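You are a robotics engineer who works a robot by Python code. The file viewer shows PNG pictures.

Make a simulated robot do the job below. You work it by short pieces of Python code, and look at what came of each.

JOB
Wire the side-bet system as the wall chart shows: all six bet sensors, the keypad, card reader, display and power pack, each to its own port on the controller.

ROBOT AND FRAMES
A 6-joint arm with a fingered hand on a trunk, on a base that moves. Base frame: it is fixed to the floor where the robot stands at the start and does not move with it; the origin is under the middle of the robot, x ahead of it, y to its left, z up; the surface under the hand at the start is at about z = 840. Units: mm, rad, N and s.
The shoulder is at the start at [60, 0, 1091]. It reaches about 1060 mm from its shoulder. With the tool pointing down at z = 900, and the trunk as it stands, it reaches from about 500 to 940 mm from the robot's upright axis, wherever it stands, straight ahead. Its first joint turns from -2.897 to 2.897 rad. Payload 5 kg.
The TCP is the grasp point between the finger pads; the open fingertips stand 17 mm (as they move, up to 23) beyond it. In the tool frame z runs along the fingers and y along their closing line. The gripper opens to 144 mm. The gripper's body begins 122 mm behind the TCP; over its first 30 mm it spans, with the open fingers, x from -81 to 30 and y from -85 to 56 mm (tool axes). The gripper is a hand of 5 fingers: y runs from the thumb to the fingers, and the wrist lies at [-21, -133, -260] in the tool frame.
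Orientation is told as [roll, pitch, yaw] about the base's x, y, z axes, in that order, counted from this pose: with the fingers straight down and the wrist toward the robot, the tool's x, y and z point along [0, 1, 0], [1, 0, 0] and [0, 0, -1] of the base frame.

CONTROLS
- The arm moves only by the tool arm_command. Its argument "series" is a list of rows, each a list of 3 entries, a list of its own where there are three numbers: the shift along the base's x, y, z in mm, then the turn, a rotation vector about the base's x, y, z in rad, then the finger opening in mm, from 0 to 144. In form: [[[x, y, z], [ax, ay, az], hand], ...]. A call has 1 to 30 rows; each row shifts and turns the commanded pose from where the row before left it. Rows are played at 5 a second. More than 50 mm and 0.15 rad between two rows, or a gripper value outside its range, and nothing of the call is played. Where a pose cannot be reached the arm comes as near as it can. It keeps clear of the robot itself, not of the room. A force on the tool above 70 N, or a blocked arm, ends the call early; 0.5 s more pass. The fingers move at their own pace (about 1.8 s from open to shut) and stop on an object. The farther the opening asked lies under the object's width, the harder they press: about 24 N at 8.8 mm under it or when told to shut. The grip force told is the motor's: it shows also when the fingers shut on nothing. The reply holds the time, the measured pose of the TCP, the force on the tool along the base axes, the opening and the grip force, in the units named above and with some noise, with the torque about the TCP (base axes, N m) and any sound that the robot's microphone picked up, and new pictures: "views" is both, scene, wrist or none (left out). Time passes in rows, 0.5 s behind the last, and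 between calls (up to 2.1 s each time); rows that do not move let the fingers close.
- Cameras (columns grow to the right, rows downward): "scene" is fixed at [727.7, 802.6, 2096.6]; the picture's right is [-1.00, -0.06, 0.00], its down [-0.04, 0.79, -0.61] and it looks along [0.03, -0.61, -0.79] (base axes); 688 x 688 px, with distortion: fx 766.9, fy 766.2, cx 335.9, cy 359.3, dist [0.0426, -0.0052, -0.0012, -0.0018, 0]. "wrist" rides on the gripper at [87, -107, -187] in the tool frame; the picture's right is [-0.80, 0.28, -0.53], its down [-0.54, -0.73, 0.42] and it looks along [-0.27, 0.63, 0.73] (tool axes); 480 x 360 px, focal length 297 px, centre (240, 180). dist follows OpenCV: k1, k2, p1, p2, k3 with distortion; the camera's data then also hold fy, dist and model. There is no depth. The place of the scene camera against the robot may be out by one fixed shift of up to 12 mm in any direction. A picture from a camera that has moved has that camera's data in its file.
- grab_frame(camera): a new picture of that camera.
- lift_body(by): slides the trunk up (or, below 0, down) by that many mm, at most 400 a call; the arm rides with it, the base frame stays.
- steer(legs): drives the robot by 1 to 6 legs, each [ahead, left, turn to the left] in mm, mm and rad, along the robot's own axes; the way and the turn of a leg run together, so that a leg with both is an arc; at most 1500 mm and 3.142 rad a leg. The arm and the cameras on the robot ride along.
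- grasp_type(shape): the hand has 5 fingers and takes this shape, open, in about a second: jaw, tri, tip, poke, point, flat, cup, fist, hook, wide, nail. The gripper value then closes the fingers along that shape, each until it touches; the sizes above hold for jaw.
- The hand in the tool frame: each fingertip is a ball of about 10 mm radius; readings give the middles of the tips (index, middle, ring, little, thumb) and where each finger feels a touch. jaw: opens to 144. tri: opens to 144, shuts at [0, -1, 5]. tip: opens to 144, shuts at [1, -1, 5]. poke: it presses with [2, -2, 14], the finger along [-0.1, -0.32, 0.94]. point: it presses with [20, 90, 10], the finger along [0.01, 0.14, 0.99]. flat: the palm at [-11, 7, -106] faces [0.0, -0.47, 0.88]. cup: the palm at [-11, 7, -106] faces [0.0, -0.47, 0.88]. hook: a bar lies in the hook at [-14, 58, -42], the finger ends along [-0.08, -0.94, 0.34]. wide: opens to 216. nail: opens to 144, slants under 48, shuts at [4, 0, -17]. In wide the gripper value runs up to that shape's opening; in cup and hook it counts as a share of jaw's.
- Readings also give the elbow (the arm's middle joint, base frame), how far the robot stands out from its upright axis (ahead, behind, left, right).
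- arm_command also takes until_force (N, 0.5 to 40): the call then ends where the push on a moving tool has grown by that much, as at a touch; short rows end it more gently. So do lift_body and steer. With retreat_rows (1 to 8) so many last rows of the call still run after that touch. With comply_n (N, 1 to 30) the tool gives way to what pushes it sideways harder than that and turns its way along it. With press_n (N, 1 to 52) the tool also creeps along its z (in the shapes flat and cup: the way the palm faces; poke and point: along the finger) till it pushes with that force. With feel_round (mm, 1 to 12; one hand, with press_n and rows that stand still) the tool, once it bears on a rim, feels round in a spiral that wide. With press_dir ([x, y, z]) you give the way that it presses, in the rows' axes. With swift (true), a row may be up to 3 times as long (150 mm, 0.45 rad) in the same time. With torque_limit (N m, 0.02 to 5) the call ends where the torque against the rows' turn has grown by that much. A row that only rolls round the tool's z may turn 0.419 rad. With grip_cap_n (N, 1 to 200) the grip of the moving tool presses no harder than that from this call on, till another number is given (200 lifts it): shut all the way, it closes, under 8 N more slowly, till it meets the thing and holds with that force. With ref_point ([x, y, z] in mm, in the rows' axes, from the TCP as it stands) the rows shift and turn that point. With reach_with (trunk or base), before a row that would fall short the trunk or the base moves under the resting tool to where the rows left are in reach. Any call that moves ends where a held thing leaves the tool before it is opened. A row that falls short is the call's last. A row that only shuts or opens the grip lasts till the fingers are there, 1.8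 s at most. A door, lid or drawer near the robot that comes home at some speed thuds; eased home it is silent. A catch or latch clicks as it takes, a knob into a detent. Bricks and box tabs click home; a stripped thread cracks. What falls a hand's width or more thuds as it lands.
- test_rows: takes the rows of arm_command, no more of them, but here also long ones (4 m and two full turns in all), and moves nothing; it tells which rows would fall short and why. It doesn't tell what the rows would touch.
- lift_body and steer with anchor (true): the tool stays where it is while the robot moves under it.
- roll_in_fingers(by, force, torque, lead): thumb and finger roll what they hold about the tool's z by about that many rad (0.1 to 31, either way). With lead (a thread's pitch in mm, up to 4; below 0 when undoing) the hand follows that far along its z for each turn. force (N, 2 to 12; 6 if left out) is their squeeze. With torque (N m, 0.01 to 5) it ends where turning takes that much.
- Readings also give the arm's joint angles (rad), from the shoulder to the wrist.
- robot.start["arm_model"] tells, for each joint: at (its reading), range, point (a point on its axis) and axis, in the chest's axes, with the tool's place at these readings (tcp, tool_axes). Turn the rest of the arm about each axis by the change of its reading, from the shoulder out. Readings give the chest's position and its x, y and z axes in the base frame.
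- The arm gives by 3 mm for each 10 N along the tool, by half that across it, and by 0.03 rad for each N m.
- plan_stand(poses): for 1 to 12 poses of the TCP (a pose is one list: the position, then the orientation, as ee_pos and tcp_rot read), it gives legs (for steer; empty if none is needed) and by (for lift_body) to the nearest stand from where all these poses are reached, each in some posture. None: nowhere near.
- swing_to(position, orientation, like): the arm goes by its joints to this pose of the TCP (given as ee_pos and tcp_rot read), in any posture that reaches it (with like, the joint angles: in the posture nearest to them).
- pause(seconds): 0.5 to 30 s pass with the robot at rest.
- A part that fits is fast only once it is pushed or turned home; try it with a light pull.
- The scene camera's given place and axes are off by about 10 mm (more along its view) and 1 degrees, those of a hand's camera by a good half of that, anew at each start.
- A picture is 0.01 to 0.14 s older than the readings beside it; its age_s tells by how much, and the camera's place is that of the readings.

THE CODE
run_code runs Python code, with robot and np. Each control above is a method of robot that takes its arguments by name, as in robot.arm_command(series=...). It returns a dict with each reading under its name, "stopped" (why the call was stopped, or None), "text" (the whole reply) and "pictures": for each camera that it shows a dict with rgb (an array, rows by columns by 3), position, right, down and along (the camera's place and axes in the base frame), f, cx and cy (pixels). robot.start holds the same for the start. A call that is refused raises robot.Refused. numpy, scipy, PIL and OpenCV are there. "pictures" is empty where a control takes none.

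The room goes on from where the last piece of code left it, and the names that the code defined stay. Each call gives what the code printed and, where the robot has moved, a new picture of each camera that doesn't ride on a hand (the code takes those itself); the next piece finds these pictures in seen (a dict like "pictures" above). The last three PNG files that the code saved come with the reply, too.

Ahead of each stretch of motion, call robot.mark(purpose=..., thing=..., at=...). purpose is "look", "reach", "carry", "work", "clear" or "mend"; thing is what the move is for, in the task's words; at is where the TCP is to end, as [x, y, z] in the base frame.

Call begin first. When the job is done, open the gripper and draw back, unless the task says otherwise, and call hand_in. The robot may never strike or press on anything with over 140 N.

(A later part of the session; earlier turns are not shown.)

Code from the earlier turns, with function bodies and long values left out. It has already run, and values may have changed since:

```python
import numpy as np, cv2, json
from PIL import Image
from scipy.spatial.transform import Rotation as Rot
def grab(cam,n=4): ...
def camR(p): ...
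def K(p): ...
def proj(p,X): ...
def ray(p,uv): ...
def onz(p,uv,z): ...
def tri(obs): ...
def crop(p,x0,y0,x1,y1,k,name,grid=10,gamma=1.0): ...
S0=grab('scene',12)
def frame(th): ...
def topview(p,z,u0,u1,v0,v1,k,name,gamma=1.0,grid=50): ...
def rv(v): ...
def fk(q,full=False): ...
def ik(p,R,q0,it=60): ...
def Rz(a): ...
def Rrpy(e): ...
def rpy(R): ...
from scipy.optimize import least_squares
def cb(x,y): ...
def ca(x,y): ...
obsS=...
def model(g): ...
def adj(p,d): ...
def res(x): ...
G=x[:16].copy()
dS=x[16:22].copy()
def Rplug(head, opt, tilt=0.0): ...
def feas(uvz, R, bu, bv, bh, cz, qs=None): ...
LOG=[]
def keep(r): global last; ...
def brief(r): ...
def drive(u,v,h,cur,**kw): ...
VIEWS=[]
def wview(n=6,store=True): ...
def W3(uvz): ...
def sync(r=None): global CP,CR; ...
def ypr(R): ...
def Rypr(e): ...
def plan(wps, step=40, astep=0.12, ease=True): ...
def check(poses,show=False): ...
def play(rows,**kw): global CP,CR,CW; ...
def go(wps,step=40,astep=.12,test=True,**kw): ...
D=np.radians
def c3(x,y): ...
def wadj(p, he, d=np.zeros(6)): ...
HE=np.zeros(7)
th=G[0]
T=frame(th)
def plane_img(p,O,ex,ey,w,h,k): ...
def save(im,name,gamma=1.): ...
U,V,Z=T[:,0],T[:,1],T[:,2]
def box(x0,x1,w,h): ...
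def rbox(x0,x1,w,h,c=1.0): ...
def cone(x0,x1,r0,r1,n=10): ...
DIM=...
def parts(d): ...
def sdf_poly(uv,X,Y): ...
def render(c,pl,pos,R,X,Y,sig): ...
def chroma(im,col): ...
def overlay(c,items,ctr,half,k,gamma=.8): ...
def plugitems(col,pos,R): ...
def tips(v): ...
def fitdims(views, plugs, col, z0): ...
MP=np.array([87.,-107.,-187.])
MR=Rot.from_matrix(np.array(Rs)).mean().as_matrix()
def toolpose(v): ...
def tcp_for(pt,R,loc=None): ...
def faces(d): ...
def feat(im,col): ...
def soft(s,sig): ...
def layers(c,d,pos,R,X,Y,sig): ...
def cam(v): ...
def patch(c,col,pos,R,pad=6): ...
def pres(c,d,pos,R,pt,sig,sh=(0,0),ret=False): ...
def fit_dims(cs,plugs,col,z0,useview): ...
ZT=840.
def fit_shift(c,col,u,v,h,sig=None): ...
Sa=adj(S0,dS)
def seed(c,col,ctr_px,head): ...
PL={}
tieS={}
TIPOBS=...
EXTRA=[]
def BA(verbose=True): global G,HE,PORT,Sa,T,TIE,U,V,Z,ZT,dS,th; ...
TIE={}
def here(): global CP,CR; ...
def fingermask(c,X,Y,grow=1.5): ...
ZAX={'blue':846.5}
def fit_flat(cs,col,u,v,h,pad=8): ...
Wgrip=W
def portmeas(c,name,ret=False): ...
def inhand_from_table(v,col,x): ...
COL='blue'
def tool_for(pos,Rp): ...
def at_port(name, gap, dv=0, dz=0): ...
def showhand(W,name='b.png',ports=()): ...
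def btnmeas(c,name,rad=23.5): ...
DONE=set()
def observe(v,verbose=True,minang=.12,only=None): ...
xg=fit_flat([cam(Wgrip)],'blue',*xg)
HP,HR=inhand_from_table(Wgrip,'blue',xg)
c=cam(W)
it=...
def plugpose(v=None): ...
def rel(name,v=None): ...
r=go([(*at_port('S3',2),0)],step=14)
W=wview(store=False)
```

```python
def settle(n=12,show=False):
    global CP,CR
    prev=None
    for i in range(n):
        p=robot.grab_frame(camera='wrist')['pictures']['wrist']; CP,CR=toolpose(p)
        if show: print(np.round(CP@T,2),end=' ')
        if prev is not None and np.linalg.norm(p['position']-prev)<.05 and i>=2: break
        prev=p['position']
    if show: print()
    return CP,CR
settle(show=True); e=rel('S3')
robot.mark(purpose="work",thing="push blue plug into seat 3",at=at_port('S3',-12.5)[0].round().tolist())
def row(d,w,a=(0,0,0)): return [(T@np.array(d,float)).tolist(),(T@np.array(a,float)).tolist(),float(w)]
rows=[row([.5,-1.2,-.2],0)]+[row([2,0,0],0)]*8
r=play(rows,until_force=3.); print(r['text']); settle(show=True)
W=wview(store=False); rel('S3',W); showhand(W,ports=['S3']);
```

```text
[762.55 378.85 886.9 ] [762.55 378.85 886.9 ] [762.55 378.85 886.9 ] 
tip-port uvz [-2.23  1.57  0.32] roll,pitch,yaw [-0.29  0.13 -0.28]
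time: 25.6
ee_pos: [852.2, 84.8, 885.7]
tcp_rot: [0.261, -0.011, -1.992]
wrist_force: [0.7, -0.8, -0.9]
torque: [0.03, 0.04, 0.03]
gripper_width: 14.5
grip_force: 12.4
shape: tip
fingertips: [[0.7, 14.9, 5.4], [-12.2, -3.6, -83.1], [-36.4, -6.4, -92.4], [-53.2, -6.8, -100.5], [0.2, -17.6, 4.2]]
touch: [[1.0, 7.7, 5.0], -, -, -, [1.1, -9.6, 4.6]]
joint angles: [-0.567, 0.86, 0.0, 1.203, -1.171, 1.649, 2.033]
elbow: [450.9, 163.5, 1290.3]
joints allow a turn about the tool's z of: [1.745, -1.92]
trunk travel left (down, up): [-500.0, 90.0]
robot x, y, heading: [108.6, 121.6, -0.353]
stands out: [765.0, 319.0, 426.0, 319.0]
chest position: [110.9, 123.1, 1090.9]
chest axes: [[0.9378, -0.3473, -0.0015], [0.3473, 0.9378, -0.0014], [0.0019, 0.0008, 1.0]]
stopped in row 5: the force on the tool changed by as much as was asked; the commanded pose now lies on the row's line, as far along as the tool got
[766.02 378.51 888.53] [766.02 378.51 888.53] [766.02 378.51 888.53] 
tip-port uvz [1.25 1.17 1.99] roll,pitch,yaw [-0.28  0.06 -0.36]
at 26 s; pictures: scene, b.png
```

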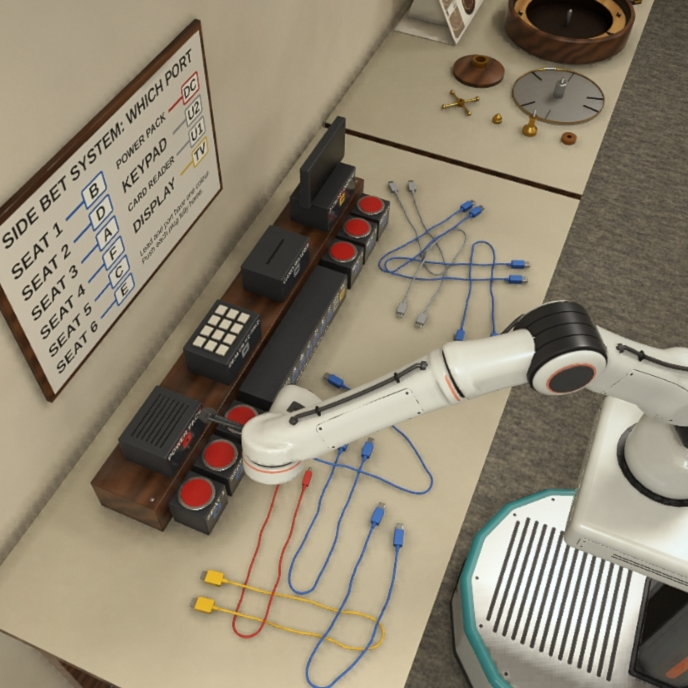

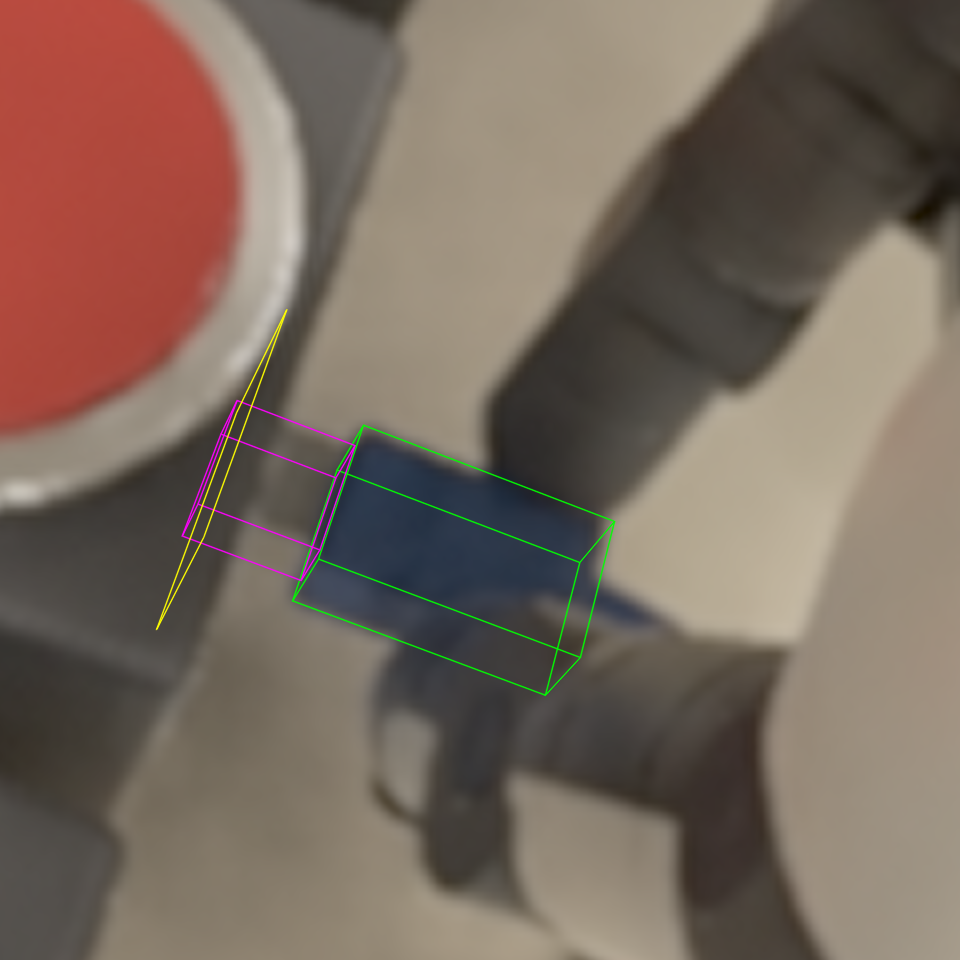

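```python
c=cam(W); print(btnmeas(c,'b3'))
r=keep(robot.pause(seconds=.5)); brief(r); print(r.get('mean force'),r['touch'],r['fingertips'],r['joint angles'])
W=wview(store=False); print(toolpose(W)[0]@T,rpy(toolpose(W)[1])); rel('S3',W); c=cam(W); print(btnmeas(c,'b3'))
crop(W,0,0,480,360,3,'a.png',20,.7);
```

```text
(array([160.977, 197.459]), array([ 2.861,  1.357, 25.58 ]), np.float64(0.0529594265298616))
t 26.1 uvz [768.  378.7 885.6] rot [0.261, -0.011, -1.992] F(uvz) [ 1.3  0.  -0.7] w 14.6 g 11.7 stop None
[1.12, -0.14, -0.71] [[0.7, 8.1, 5.5], None, None, None, [1.1, -9.0, 4.0]] [[0.7, 14.9, 5.4], [-12.2, -3.6, -83.1], [-36.4, -6.4, -92.4], [-53.2, -6.8, -100.5], [0.2, -17.6, 4.2]] [-0.567, 0.86, 0.0, 1.203, -1.171, 1.648, 2.033]
[765.995 378.513 888.431] [ 0.262 -0.01  -1.992]
tip-port uvz [1.22 1.18 1.89] roll,pitch,yaw [-0.28  0.06 -0.36]
(array([160.926, 197.322]), array([ 2.815,  1.321, 25.592]), np.float64(0.05180009740721379))
at 26 s; pictures: scene, a.png
```

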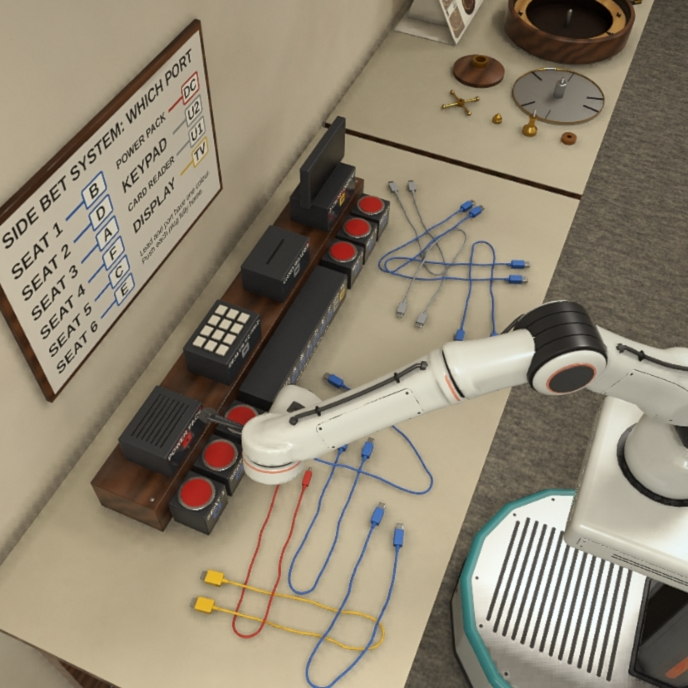

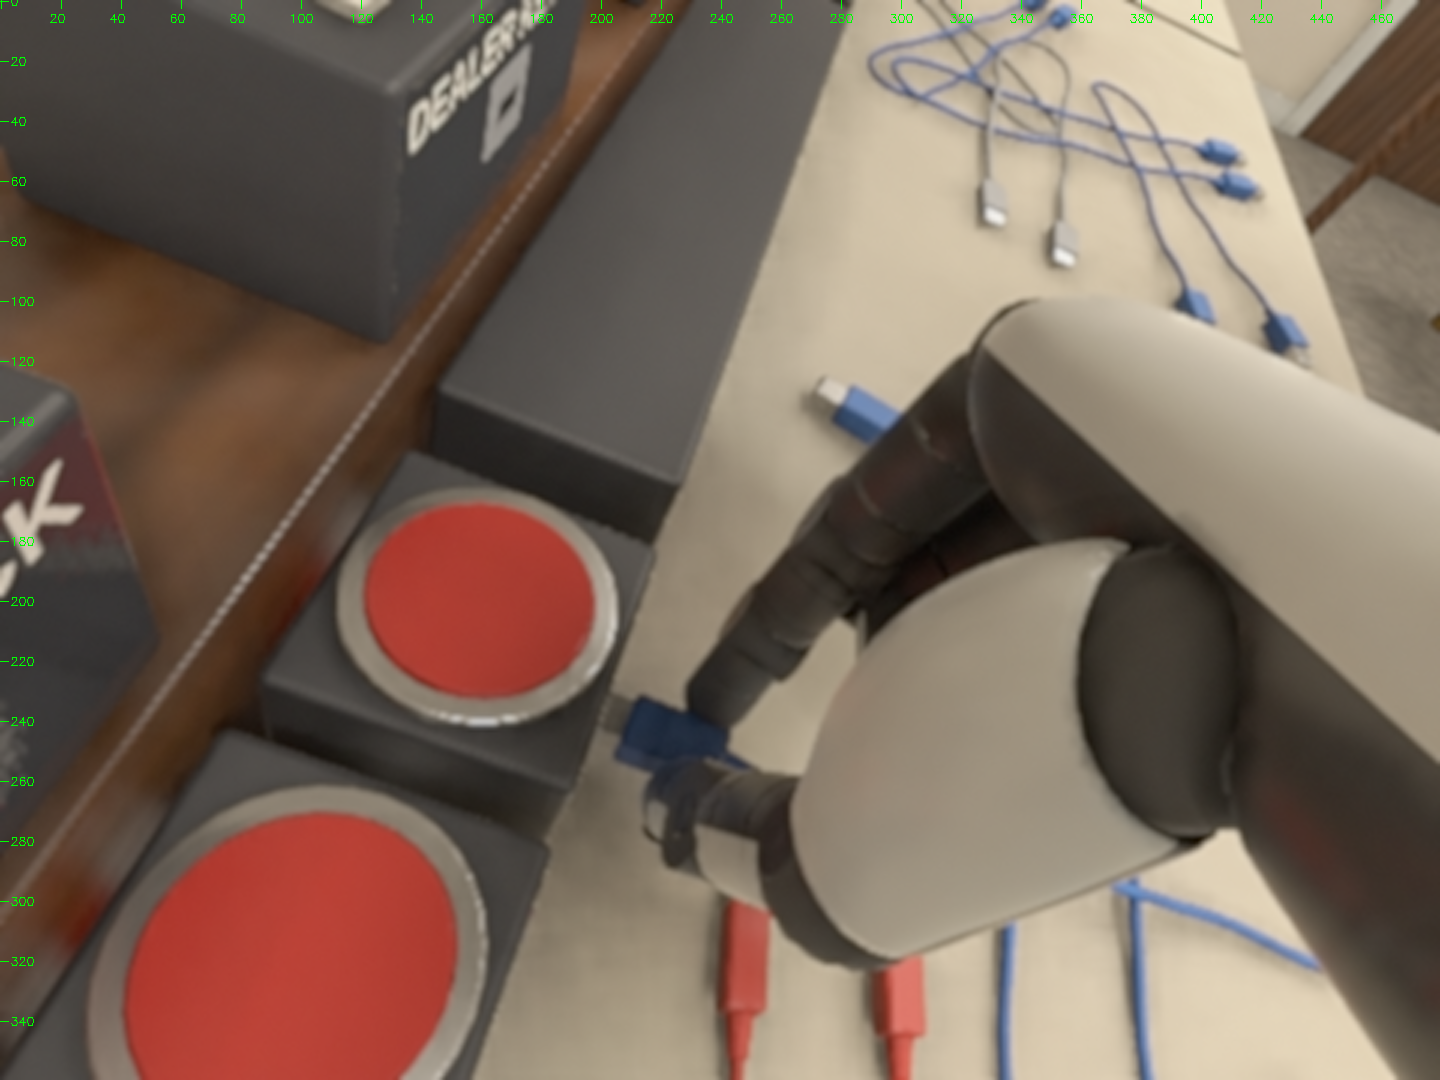

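```python
observe(W,only=['b2','b3','KP']); VIEWS.append(W)
for v in VIEWS+[Wgrip]:
    p,R=toolpose(v); pr,Rr=np.array(v['read']['ee_pos']),Rrpy(v['read']['tcp_rot'])
    print(np.round((p-pr)@T,2),np.round(R.T@(p-pr),2),np.round(1000*Rot.from_matrix(R@Rr.T).as_rotvec()@T,1),np.round(v.get('d',np.zeros(6))[:3]@T,2),v['read']['shape'],v['read']['gripper_width'],v['read']['time'])
```

```text
b3 [ 2.8  1.3 25.6] 0.05 | KP [3.5 0.2 2.5] 0.20 X
[-0.23 -0.14  0.54] [-0.05 -0.27 -0.54] [-0.6 -1.6 -2.3] [-0.1   0.1  -0.08] jaw 143.9 0.0
[ 0.21  0.49 -0.26] [0.49 0.21 0.26] [2.2 1.6 1.9] [ 0.01 -0.13 -0.03] nail 139.8 2.4
[ 1.6  -0.57 -1.57] [0.04 1.7  1.58] [0.3 1.8 1. ] [-0.12  0.05  0.31] nail 43.6 5.4
[-0.89  0.45  0.01] [-0.56 -0.82 -0.11] [-2.  -0.4 -0.8] [ 0.65 -0.12 -0.05] nail 30.0 7.2
[ 2.06 -0.81 -0.07] [2.09 0.34 0.64] [ 0.3 -0.6  0.3] [-0.12  0.15  0.  ] nail 27.9 9.8
[ 0.36 -0.42 -0.37] [0.34 0.33 0.48] [ 2.2 -0.6 -0.9] [0. 0. 0.] nail 27.9 11.7
[ 0.55 -0.68  1.06] [ 0.94  0.55 -0.85] [ 2.7 -1.3  2. ] [0. 0. 0.] tip 26.3 18.4
[0.89 0.66 0.98] [ 1.09 -0.71 -0.72] [ 3.3 -1.3  1.3] [-0.13 -0.02 -0.11] tip 13.3 21.9
[-2.03 -0.17  2.83] [-1.21  0.33 -3.25] [ 0.9 -1.   0.2] [0. 0. 0.] tip 14.6 26.1
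[ 0.69 -0.79  1.07] [ 1.09  0.63 -0.81] [ 1.7 -1.1  1.9] [0. 0. 0.] tip 13.4 19.9
at 26 s; pictures: none, as the robot has not moved
```

```python
import inspect,copy
W['obs']['KP']=portmeas(adj(cam(W),np.r_[U*2-Z*2.5,0,0,0]),'KP')[0]
for vw in VIEWS[4:]:
    for k in('b1b','b5a','b5b','b4a','b4b'):
        c=cam(vw); u_,v_,h_=PL[k]
        if k in TIE: u_,v_=(np.r_[TIE[k],0]@T)[:2]+13.5*np.array([np.cos(h_),np.sin(h_)])
        pos=W3([u_,v_,846.5]); pt=patch(c,'blue',pos,Rz(th+h_),2)
        if pt[3].size==0 or pt[3].mean()<.6: continue
        uv,x=fit_shift(c,'blue',u_,v_,h_); print(vw['read']['time'],k,np.round(x[:2],1),end=' | ')
        if np.abs(x[:2]).max()<4: vw.setdefault('tie',{})[k]=uv
for vw in VIEWS[5:7]:
    vw.setdefault('tie',{})['b1a']=fit_shift(cam(vw),'blue',753.5,232.8,D(-12.7))[0]
def BA(verbose=True,mode='cam',sp=.25,sr=.0008,commit=True):
    global G,dS,HE,th,T,Sa,PORT,ZT,TIE,U,V,Z
    vs=[v for v in VIEWS if v.get('obs') or v.get('tie')]; tk=sorted({k for v in vs for k in v.get('tie',{})}); n=30+6*len(vs)
    nom=dict(position=MP,right=MR[0],down=MR[1],along=MR[2],f=297.2,cx=240.,cy=180.)
    mu=[]
    for v in vs:
        pr,Rr=np.array(v['read']['ee_pos']),Rrpy(v['read']['tcp_rot']); p,R=toolpose(v)
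        m=np.r_[pr+Rr@MP-v['position'],Rot.from_matrix(Rr@R.T).as_rotvec()]; mu.append(m*{'cam':0,'read':1,'mix':.5}[mode])
    def res(x):
        P=model(x[:16]); s=adj(S0,x[16:22]); he=x[22:29]; o=[]
        for i,k in enumerate(tk): P[k]=np.r_[x[n+2*i:n+2+2*i],x[29]+5.5]
        o.append(((proj(s,np.array([P[k] for k in obsS]))-np.array(list(obsS.values())))/.4).ravel())
        ks=[k for k in tk if k in tieS]; o.append(((proj(s,np.array([P[k] for k in ks]))-np.array([tieS[k] for k in ks]))/.25).ravel())
        for i,v in enumerate(vs):
            d=x[30+6*i:36+6*i]; w=wadj(v,he,d); ob={**v.get('obs',{}),**v.get('tie',{})}; ks=list(ob)
            o.append(((proj(w,np.array([P[k] for k in ks]))-np.array([ob[k] for k in ks]))/.35).ravel())
            e=d-mu[i]; o+=[e[:3]/sp,e[3:]/sr]
        w=wadj(nom,he)
        for X,uv in TIPOBS: o.append((proj(w,X)-uv)/1.5)
        for f in EXTRA: o.append(np.atleast_1d(f(x)))
        o+=[x[16:19]/12,x[19:22]/.015,he[:3]/4,he[3:6]/.007,[he[6]/.001],[(x[29]-840)/5]]
        return np.concatenate(o)
    t0=[TIE[k] if k in TIE else (W3(list(PL[k][:2])+[0])-Rz(th+PL[k][2])[:,0]*13.5)[:2] for k in tk]
    x0=np.r_[G,dS,HE,ZT,np.concatenate([v.get('d',np.zeros(6)) for v in vs]),np.ravel(t0)]
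    sol=least_squares(res,x0,x_scale='jac',loss='soft_l1',f_scale=2); x=sol.x
    print(mode,'cost',round(sol.cost,1),'th',np.degrees(x[0]).round(2),'G',x[1:16].round(1),'HE',x[22:25].round(2),(x[25:29]*1000).round(1))
    if verbose:
        for i,v in enumerate(vs): e=x[30+6*i:36+6*i]-mu[i]; print('   ',v['read']['time'],(e[:3]@T).round(2),(e[3:]*1000).round(1))
    if commit:
        G=x[:16].copy(); dS=x[16:22].copy(); HE=x[22:29].copy(); ZT=x[29]; Sa=adj(S0,dS); PORT=model(G); th=G[0]; T=frame(th); U,V,Z=T.T
        for i,k in enumerate(tk): TIE[k]=x[n+2*i:n+2+2*i]
        for i,v in enumerate(vs): v['d']=x[30+6*i:36+6*i]
    return sol
print()
for m in('cam','read','mix'): BA(mode=m,sp=.5,sr=.001,commit=False)
```

```text
9.8 b5a [-0.1  0.1] | 9.8 b5b [-0.4  0.2] | 11.7 b5a [0.1 1.3] | 11.7 b5b [-0.2  1.1] | 11.7 b4b [-0.3  1.1] | 18.4 b5a [-0.3  0.2] | 18.4 b5b [-0.7  0.1] | 21.9 b1b [ 0.2 -0.2] | 21.9 b5a [-1.5  1.4] | 21.9 b5b [-1.5  0.8] | 26.1 b5a [1.5 1.2] | 26.1 b5b [-1.8 -1.3] | 26.1 b4b [1.1 0.2] | 
cam cost 65.1 th -20.28 G [ 799.9  142.9   32.9  873.5  873.8  229.8   79.7  879.7  958.6  472.3  262.9   43.6 -184.8   35.1  911.2] HE [-0.68 -1.8   0.3 ] [-1.3  3.9 -6.8 -0.4]
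    0.0 [-0.22  0.09 -0.14] [0.8 0.4 0.3]
    2.4 [ 0.2  -0.25 -0.05] [-1.  -0.2 -0.3]
    5.4 [-0.27  0.25  0.82] [-0.5 -0.1  0.7]
    7.2 [ 0.96 -0.14 -0.07] [ 0.8 -0.7  0.3]
    9.8 [-0.44  0.05 -0.11] [ 0.4  0.1 -1. ]
    11.7 [-0.17 -0.17  0.23] [-0.3  0.5  1.2]
    18.4 [-0.07  0.14 -0.1 ] [ 0.2 -0.1 -0.8]
    21.9 [-0.58  0.3  -0.  ] [-0.3  1.3 -1.3]
    26.1 [ 0.89 -0.18 -0.4 ] [ 0.1 -1.1  0.9]
read cost 58.3 th -20.43 G [ 799.4  145.3   33.   873.5  873.8  230.3   79.9  879.5  958.5  475.5  265.8   45.4 -182.8   35.3  911. ] HE [-0.86 -2.15 -1.04] [-2.5  3.8 -4.6 -0.5]
    0.0 [-0.01 -0.08  0.21] [ 0.3 -0.5 -1.1]
    2.4 [-0.16  0.15 -0.05] [0.2 0.2 0.8]
    5.4 [ 0.37 -0.16 -0.29] [-0.6  0.2  0.8]
    7.2 [-0.1   0.35 -0.02] [ 0.6  0.1 -0.2]
    9.8 [ 0.62 -0.1  -0.17] [-0.2 -0.5 -0.3]
    11.7 [-0.31 -0.2  -0.12] [ 0.4 -0.2  0.7]
    18.4 [-0.23 -0.3  -0.08] [ 0.3 -0.3  0.3]
    21.9 [0.11 1.08 0.  ] [ 0.1  0.5 -0.8]
    26.1 [-0.33 -0.47  0.54] [-0.9  0.4 -0.2]
mix cost 53.6 th -20.35 G [ 799.6  144.1   33.   873.5  873.8  230.    79.8  879.5  958.5  473.8  264.3   44.5 -183.8   35.2  911.1] HE [-0.77 -1.98 -0.34] [-1.9  3.9 -5.8 -0.5]
    0.0 [-0.11  0.    0.02] [ 0.6 -0.  -0.4]
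    2.4 [ 0.02 -0.05 -0.06] [-0.4  0.1  0.2]
    5.4 [0.04 0.04 0.22] [-0.6  0.   0.8]
    7.2 [ 0.39  0.1  -0.06] [ 0.7 -0.3  0.1]
    9.8 [ 0.08 -0.02 -0.14] [ 0.1 -0.2 -0.6]
    11.7 [-0.25 -0.19  0.06] [0.  0.1 0.9]
    18.4 [-0.17 -0.08 -0.08] [ 0.3 -0.2 -0.2]
    21.9 [-0.26  0.67 -0.01] [-0.1  0.9 -1. ]
    26.1 [ 0.25 -0.35  0.05] [-0.4 -0.3  0.4]
at 26 s; pictures: none, as the robot has not moved
```

```python
BA(mode='mix',sp=.5,sr=.001,verbose=False)
rows=[row([1,-.7,0],0)]+[row([1.5,0,0],0)]*9
r=play(rows,until_force=12.,grip_cap_n=20); print(r['text']); brief(r)
W=wview(store=False); rel('S3',W); showhand(W,ports=['S3']);
```

```text
mix cost 53.6 th -20.35 G [ 799.6  144.1   33.   873.5  873.8  230.    79.8  879.5  958.5  473.8  264.3   44.5 -183.8   35.2  911.1] HE [-0.77 -1.98 -0.34] [-1.9  3.9 -5.8 -0.5]
time: 28.5
ee_pos: [857.3, 82.5, 886.3]
tcp_rot: [0.264, -0.01, -1.995]
wrist_force: [0.2, 0.3, -0.3]
torque: [-0.01, -0.01, 0.06]
gripper_width: 13.0
grip_force: 19.5
shape: tip
fingertips: [[0.7, 14.9, 5.4], [-12.8, -2.5, -84.0], [-36.4, -6.4, -92.4], [-53.2, -6.8, -100.5], [0.0, -15.8, 4.4]]
touch: [[1.6, 8.0, 4.8], -, -, -, [0.2, -7.8, 3.9]]
joint angles: [-0.562, 0.88, 0.0, 1.171, -1.176, 1.66, 2.019]
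elbow: [458.6, 161.1, 1286.0]
joints allow a turn about the tool's z of: [1.745, -1.92]
trunk travel left (down, up): [-500.0, 90.0]
robot x, y, heading: [108.7, 121.6, -0.353]
stands out: [772.0, 319.0, 425.0, 319.0]
chest position: [111.0, 123.1, 1090.9]
chest axes: [[0.9378, -0.3473, -0.0014], [0.3473, 0.9378, -0.0014], [0.0018, 0.0008, 1.0]]
stopped in row 9: the force on the tool changed by as much as was asked; the commanded pose now lies on the row's line, as far along as the tool got
t 28.5 uvz [775.1 375.5 886.3] rot [0.264, -0.01, -1.995] F(uvz) [ 0.1  0.4 -0.3] w 13.0 g 19.5 stop stopped in row 9: the force on the tool changed by as much as was asked; the commanded pose now lies on the row's line, as far along as the tool got
tip-port uvz [10.63 -1.55 -0.32] roll,pitch,yaw [-0.21  0.   -0.76]
at 28 s; pictures: scene, b.png
```

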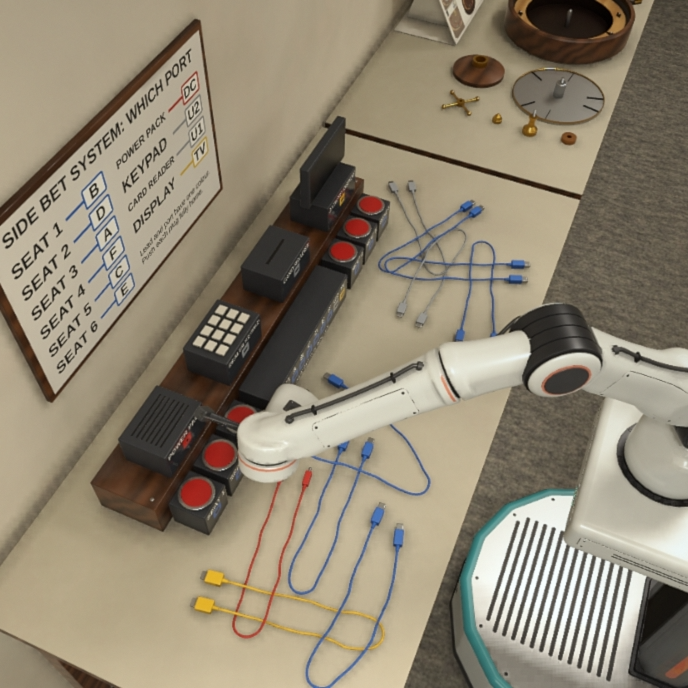

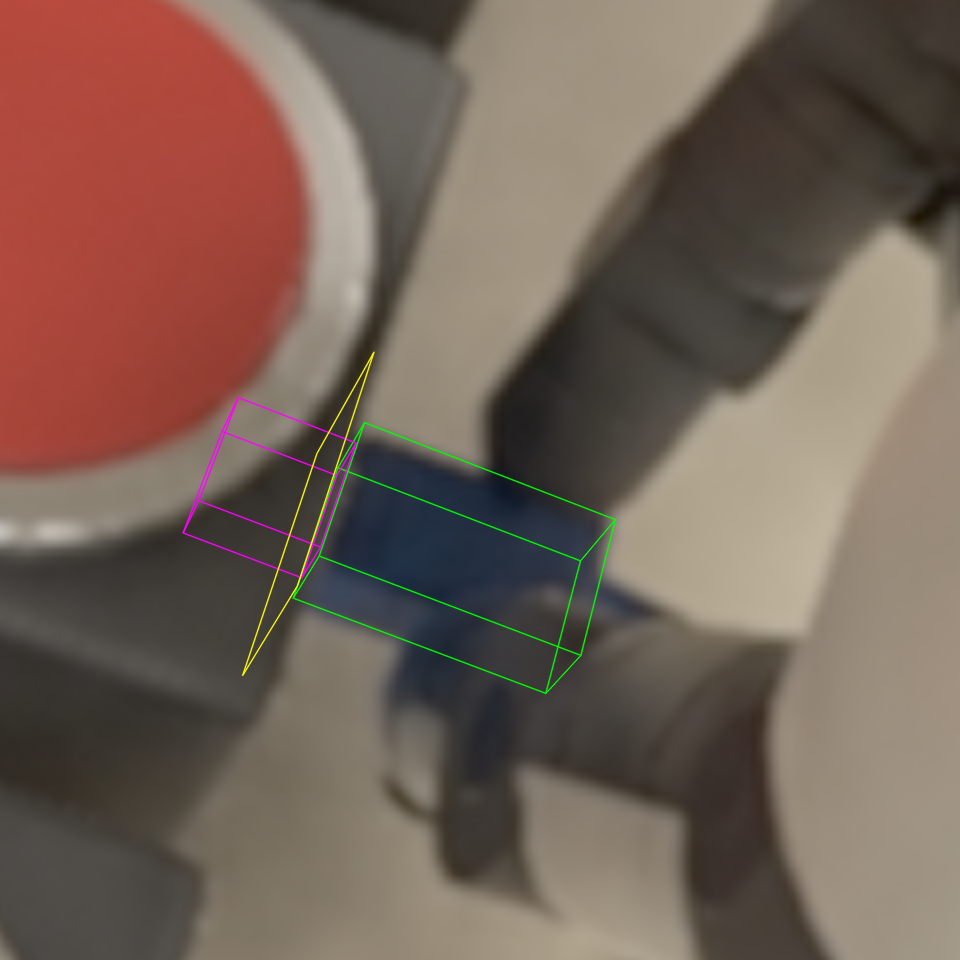

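```python
rows=[row([1.,0,0],0)]*9
r=play(rows,until_force=20.); print(r['text']); brief(r)
W=wview(store=False); rel('S3',W); showhand(W,ports=['S3']);
```

```text
time: 30.6
ee_pos: [860.4, 79.5, 886.0]
tcp_rot: [0.261, -0.008, -1.995]
wrist_force: [-13.7, 3.6, 2.0]
torque: [-0.01, 0.06, -0.09]
gripper_width: 13.1
grip_force: 19.9
shape: tip
fingertips: [[0.7, 14.9, 5.4], [-12.8, -2.5, -84.0], [-36.4, -6.4, -92.4], [-53.2, -6.8, -100.5], [-1.1, -15.9, 2.5]]
touch: [[0.6, 8.3, 5.3], -, -, -, [-0.9, -7.0, 3.7]]
joint angles: [-0.557, 0.895, 0.0, 1.141, -1.176, 1.67, 2.0]
elbow: [460.2, 159.3, 1283.7]
joints allow a turn about the tool's z of: [1.047, -1.92]
trunk travel left (down, up): [-500.0, 90.0]
robot x, y, heading: [108.5, 121.6, -0.353]
stands out: [776.0, 319.0, 425.0, 319.0]
chest position: [110.9, 124.1, 1090.3]
chest axes: [[0.9378, -0.3471, -0.0004], [0.3471, 0.9378, -0.0013], [0.0008, 0.001, 1.0]]
heard: snap
t 30.6 uvz [779.1 373.7 886. ] rot [0.261, -0.008, -1.995] F(uvz) [-14.1  -1.4   2. ] w 13.1 g 19.9 stop None
tip-port uvz [14.36 -0.55  0.48] roll,pitch,yaw [-0.14  0.18 -0.72]
at 31 s; pictures: scene, b.png
```

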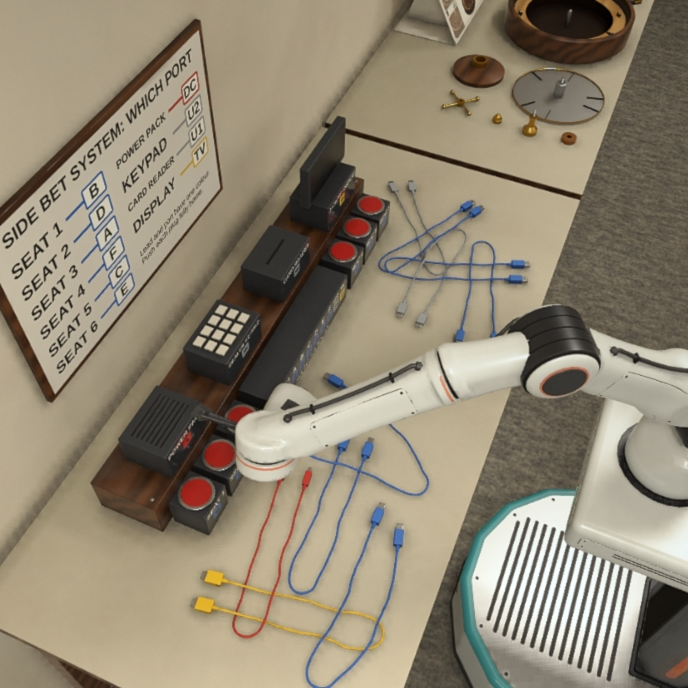

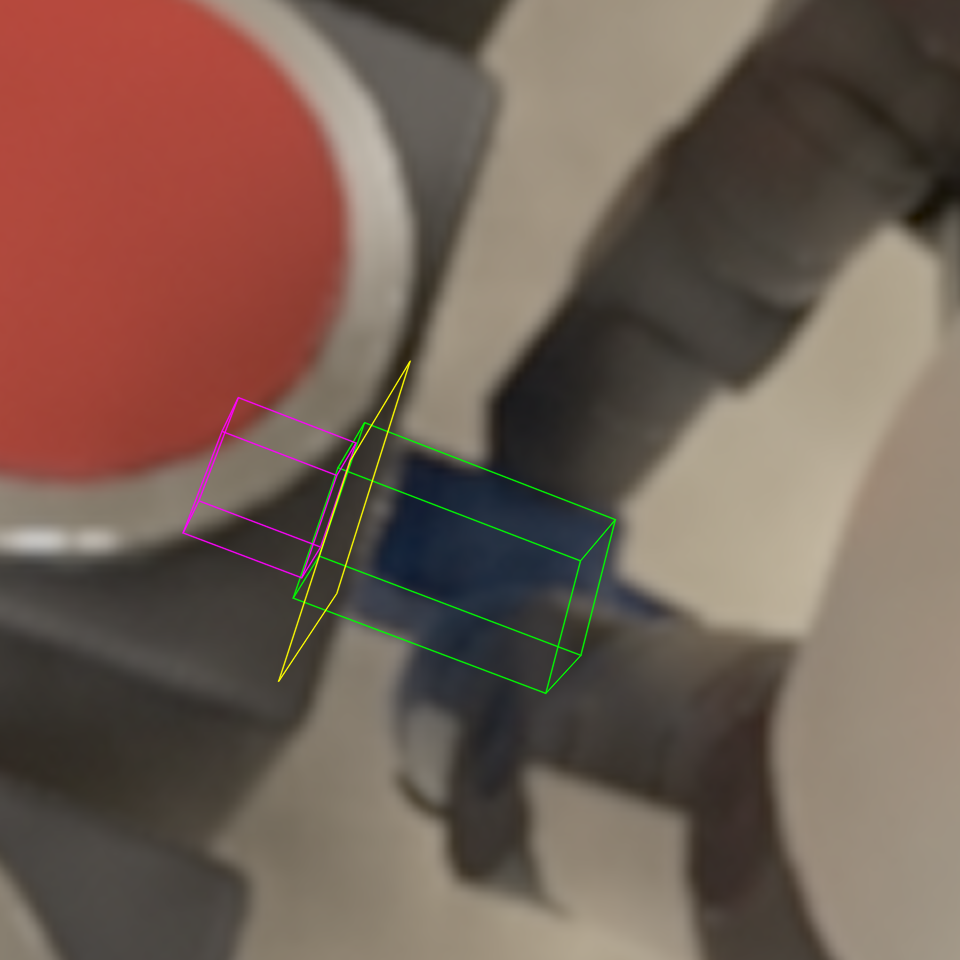

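```python
DONE.add('S3')
def campose(v):
    R=camR(v).T@MR; return v['position']-R@MP,R
def toolpose(v):
    p,R=campose(v)
    if 'read' not in v: return p,R
    pr,Rr=np.array(v['read']['ee_pos']),Rrpy(v['read']['tcp_rot'])
    return (p+pr)/2, rv(Rot.from_matrix(Rr@R.T).as_rotvec()/2)@R
def cam(v):
    p,R=toolpose(v); q=dict(v); q['position']=p+R@MP; q['right'],q['down'],q['along']=MR@R.T
    c=wadj(q,HE); c['raw']=v; return c
_BA=BA
def BA(**kw):
    global toolpose
    tp=toolpose; toolpose=campose
    try: return _BA(mode='mix',sp=.5,sr=.001,**kw)
    finally: toolpose=tp
def look(n=4,store=False,gain=None):
    global CP,CR,W
    W=wview(n,store); p,R=toolpose(W)
    if gain is not None: CP=CP+gain*(p-CP); CR=rv(gain*Rot.from_matrix(R@CR.T).as_rotvec())@CR
    return W
PIN=np.array([.3,-1.0,4.8])
def grip_pose(col,x,opt,tilt,dg,h):
    R=Rplug(x[2],opt,tilt); return tcp_for(W3([x[0]-dg*np.cos(x[2]),x[1]-dg*np.sin(x[2]),h]),R),R
def ztouch(tilt): return 840+12.5*np.cos(tilt)+8.3*abs(np.sin(tilt))
def showflat(W,col,x,name='b.png'):
    c=cam(W); pos=W3([x[0],x[1],ZAX[col]]); R=Rz(th+x[2])
    im=overlay(c,plugitems(col,pos,R)+[('ball',np.r_[t,9.5],(0,255,255)) for t in tips(W)],proj(c,pos-R[:,0]*12),55,7,.6)
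    if name: Image.fromarray(im).save(name)
    return im
look(gain=1.)
X=np.array([*( (np.r_[TIE['b1b'],0]@T)[:2]+13.5*np.array([np.cos(D(-12.8)),np.sin(D(-12.8))])),D(-12.8)]); print(X)
OPT,TL,DG='A',D(10),20.
robot.mark(purpose="clear",thing="blue plug in seat 3",at=(CP+Z*25-U*8).round().tolist())
r=play([row([-3.5,0,0],22),row([-.5,0,0],22)]); brief(r)
look(gain=1.)
robot.mark(purpose="reach",thing="blue lead's plug for port A",at=grip_pose('blue',X,OPT,TL,DG,ztouch(TL))[0].round().tolist())
pg,Rg=grip_pose('blue',X,OPT,TL,DG,ztouch(TL)+20)
r=go([(CP+Z*20-U*5,CR,24),(pg+Z*28+V*50,Rg,27),(pg,Rg,27)],step=35)
look(store=True); print('err',(toolpose(W)[0]-CP)@T)
X=fit_flat([cam(W)],'blue',*X); print(X,np.degrees(X[2])); showflat(W,'blue',X); crop(W,0,0,480,360,2,'a.png',20,.7);
```

```text
[744.072 186.01   -0.223]
t 31.5 uvz [780.3 375.1 886.5] rot [0.267, -0.008, -1.99] F(uvz) [ 0.1 -0.3 -0.1] w 19.7 g 0.0 stop None
t 33.6 uvz [721.3 190.6 879.4] rot [0.168, 0.006, -2.147] F(uvz) [0.1 0.1 1.1] w 24.4 g 0.1 stop None
err [-1.926  0.507  1.05 ]
[743.38  185.517  -0.186] -10.630664900399344
at 34 s; pictures: scene, b.png, a.png
```

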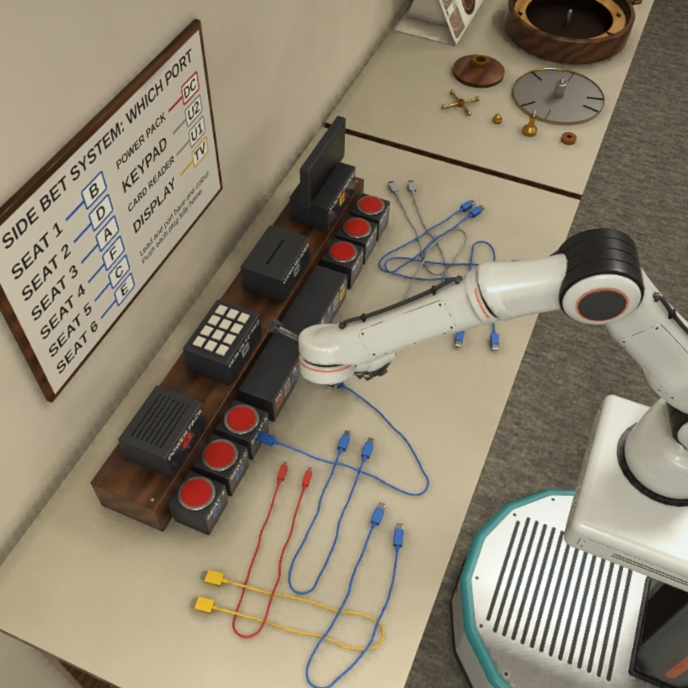

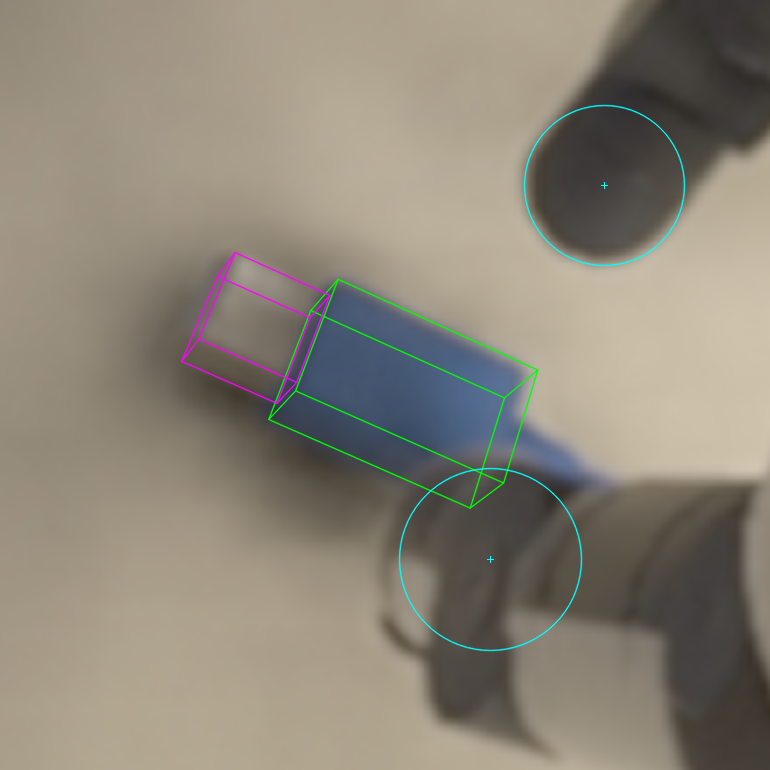

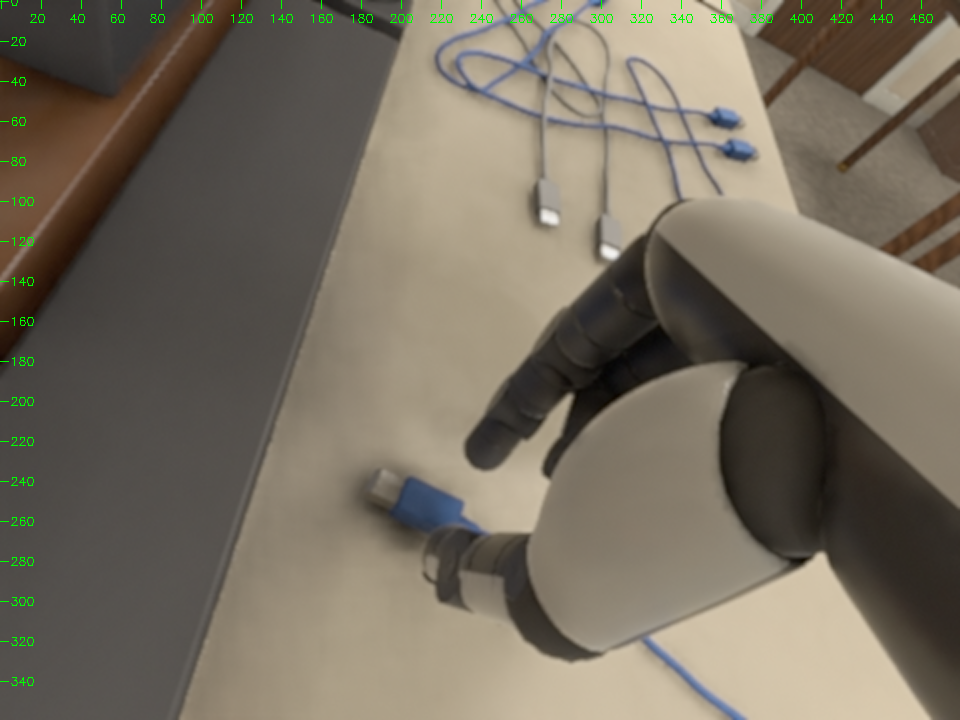

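```python
def descend_grip(col,X,opt,tilt,dg,w,cap=12,force=3.):
    global Wgrip,HP,HR,COL,XG
    look(1,gain=.7)
    p,R=grip_pose(col,X,opt,tilt,dg,ztouch(tilt)+8)
    rows,_=plan([(p,R,w)],step=12,astep=.08,ease=False)
    rows+=[row([0,0,-4.],w)]+[row([0,0,-3.],w)]*4+[row([0,0,0],0)]
    r=play(rows,until_force=force,retreat_rows=1,grip_cap_n=cap); brief(r); print(r.get('touch'),[r['fingertips'][i] for i in(0,4)])
    Wgrip=look(4,gain=1.); COL=col
    XG=fit_flat([cam(Wgrip)],col,*X); HP,HR=inhand_from_table(Wgrip,col,XG)
    p,R=toolpose(Wgrip); print('plug',XG[:2],np.degrees(XG[2]),'pinch z',(p+R@PIN)[2].round(1),'HP',HP,'yaw in hand',np.degrees(HR[1,0]).round(1))
    return r
X[2]=D(-12)
r=descend_grip('blue',X,OPT,TL,DG,27); showhand(W);
```

```text
t 36.8 uvz [722.4 188.5 858.1] rot [0.173, -0.005, -2.142] F(uvz) [ 0.1  1.1 -0.4] w 11.8 g 12.0 stop None
[[0.8, 8.9, 4.8], None, None, None, [0.9, -8.2, 3.6]] [[2.6, 14.9, 6.0], [0.0, -16.5, 3.4]]
plug [743.84 185.  ] -8.033597269984813 pinch z 853.6 HP [18.668 -1.056 15.158] yaw in hand -4.3
at 37 s; pictures: scene, b.png
```

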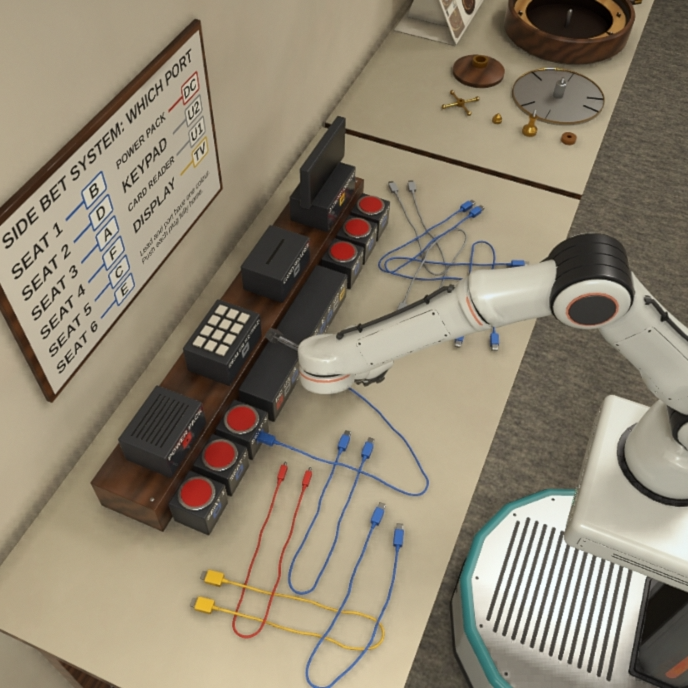

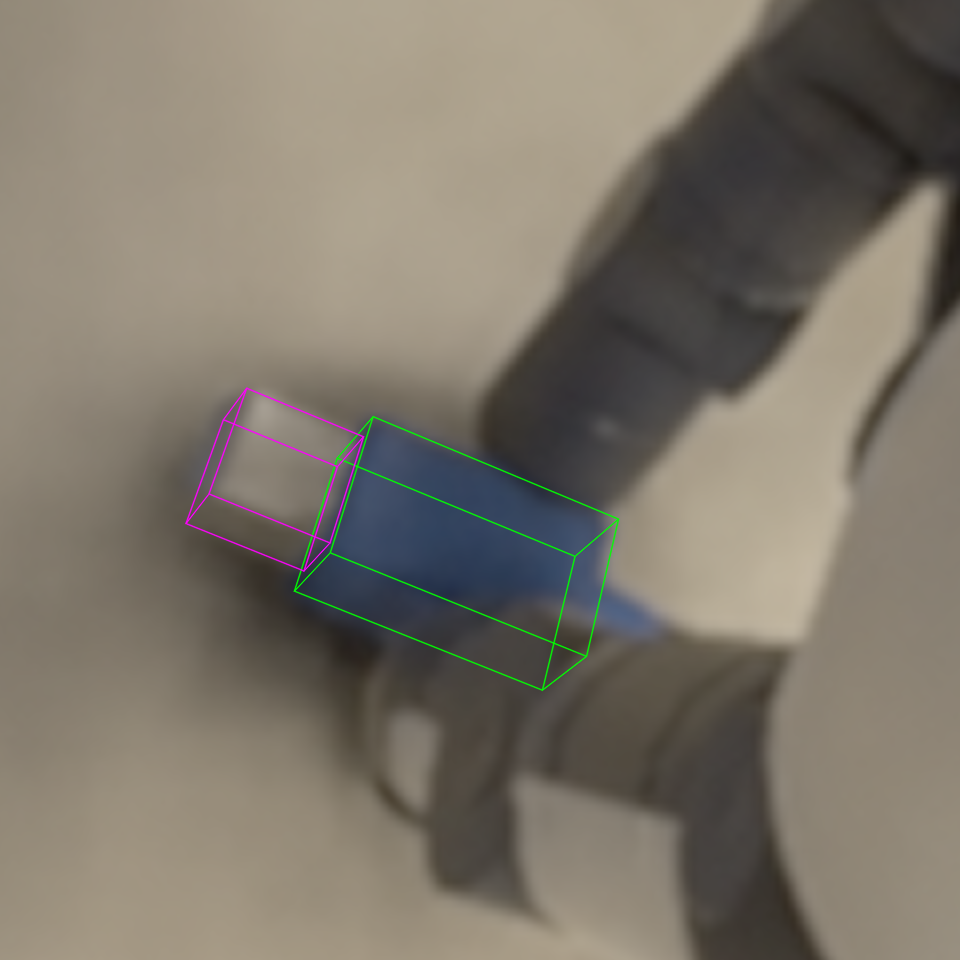

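```python
def fit_hand(W,pri=(1.,.6,.5,D(3),D(3)),upd=True):
    # refit the held plug: slide along x, y, z and pitch, yaw about the pinch
    global HP,HR
    c=cam(W); p,R=toolpose(W); d=DIM[COL]; pt=patch(c,COL,p+R@HP,R@HR,6)
    def pose(x):
        Rd=HR@rv([0,x[3],x[4]])@HR.T; return PIN+Rd@(HP-PIN)+HR@x[:3],Rd@HR
    def res(x):
        hp,hr=pose(x); return np.r_[pres(c,d,p+R@hp,R@hr,pt,1.4)/.25,x/np.array(pri)]
    s=least_squares(res,np.zeros(5),x_scale=[1,1,1,.03,.03]); hp,hr=pose(s.x)
    dt=HR.T@((hp+hr[:,0]*d['tl'])-(HP+HR[:,0]*d['tl']))
    print('in-hand change xyz',s.x[:3].round(2),'pitch,yaw',np.degrees(s.x[3:]).round(1),'tip',dt.round(2))
    if upd: HP,HR=hp,hr
    return s.x
robot.mark(purpose="carry",thing="blue lead's plug to port A",at=at_port('A',-12)[0].round().tolist())
r=go([(CP+Z*14,CR,0),(*at_port('A',24,dv=-6,dz=1),0),(*at_port('A',5),0)],step=18)
look(); print('err',(toolpose(W)[0]-CP)@T); rel('A',W); fit_hand(W,upd=False); showhand(W,ports=['A']);
```

```text
t 38.4 uvz [761.2 227.8 883.8] rot [0.174, -0.005, -1.998] F(uvz) [ 0.8  0.4 -1.2] w 11.9 g 12.6 stop None
err [ 0.373  0.496 -1.437]
tip-port uvz [-4.6   0.59 -1.37] roll,pitch,yaw [ 0.03 -0.12  0.15]
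in-hand change xyz [-0.32 -0.02 -0.71] pitch,yaw [1.4 1.3] tip [-0.47  0.72 -1.47]
at 38 s; pictures: scene, b.png
```

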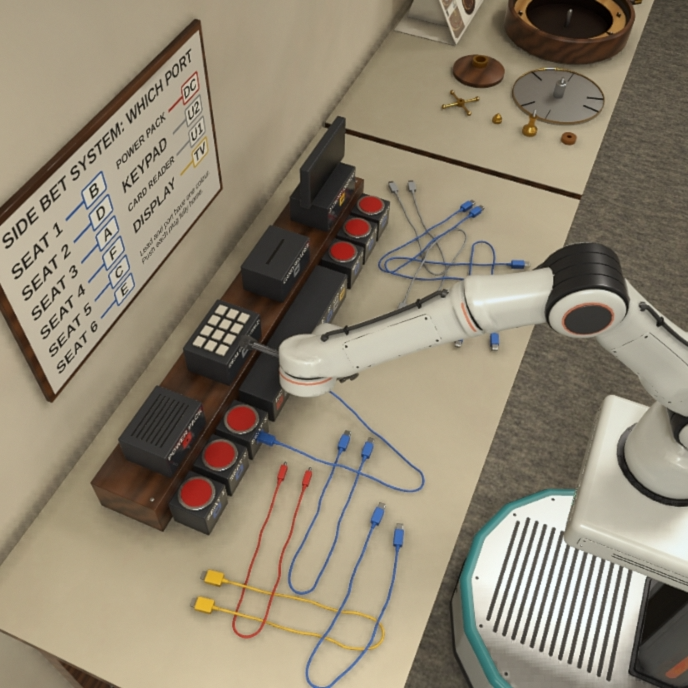

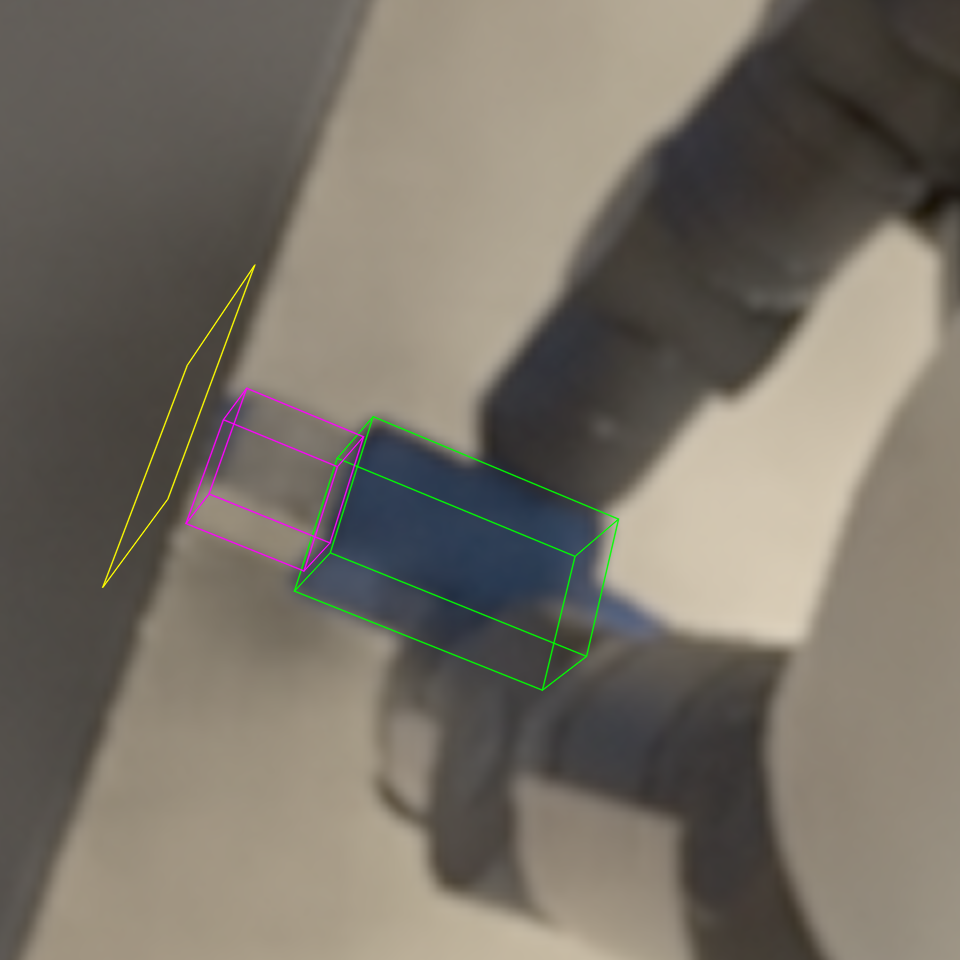

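```python
def heard(r):
    h=[l for l in r['text'].split('\n') if l.startswith('heard')]; return h
def depth(name):
    p,R=toolpose(W); return ((p+R@(HP+HR[:,0]*DIM[COL]['tl'])-PORT[name])@T)
def enter(name,corr,dmax=6.,force=6.):
    e=depth(name); n=dmax-e[0]; first=min(2.,max(-e[0]-2,0.5)); k=max(1,int(np.ceil((n-first)/3)))
    rows=[row([first,corr[0],corr[1]],0)]+[row([(n-first)/k,0,0],0)]*k
    r=play(rows,until_force=force,grip_cap_n=20); brief(r); look(3,gain=1.); e=depth(name); print('depth',e.round(1),heard(r)); return r,e
def home(name,over=7.5,force=21.):
    e=depth(name); n=DIM[COL]['tl']-1+over-e[0]; k=max(1,int(np.ceil(n/2.5)))
    r=play([row([n/k,0,0],0)]*k,until_force=force); brief(r); look(3,gain=1.); e=depth(name); print('depth',e.round(1),heard(r)); return r,e
robot.mark(purpose="work",thing="push blue plug into port A",at=at_port('A',-12)[0].round().tolist())
r,e=enter('A',(-.7,1.7))
if not r['stopped'] and e[0]>3: r,e=home('A')
showhand(W,ports=['A']);
```

```text
t 39.7 uvz [770.8 225.4 886.1] rot [0.174, -0.004, -1.998] F(uvz) [-3.4  1.4 -0.5] w 10.8 g 20.4 stop None
depth [ 5.  -1.8  0.7] []
t 41.3 uvz [779.7 226.7 886.6] rot [0.168, -0.004, -2.003] F(uvz) [-16.7   0.7   2.6] w 10.7 g 20.1 stop None
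depth [13.6 -0.7  0.9] ['heard: snap']
at 41 s; pictures: scene, b.png
```

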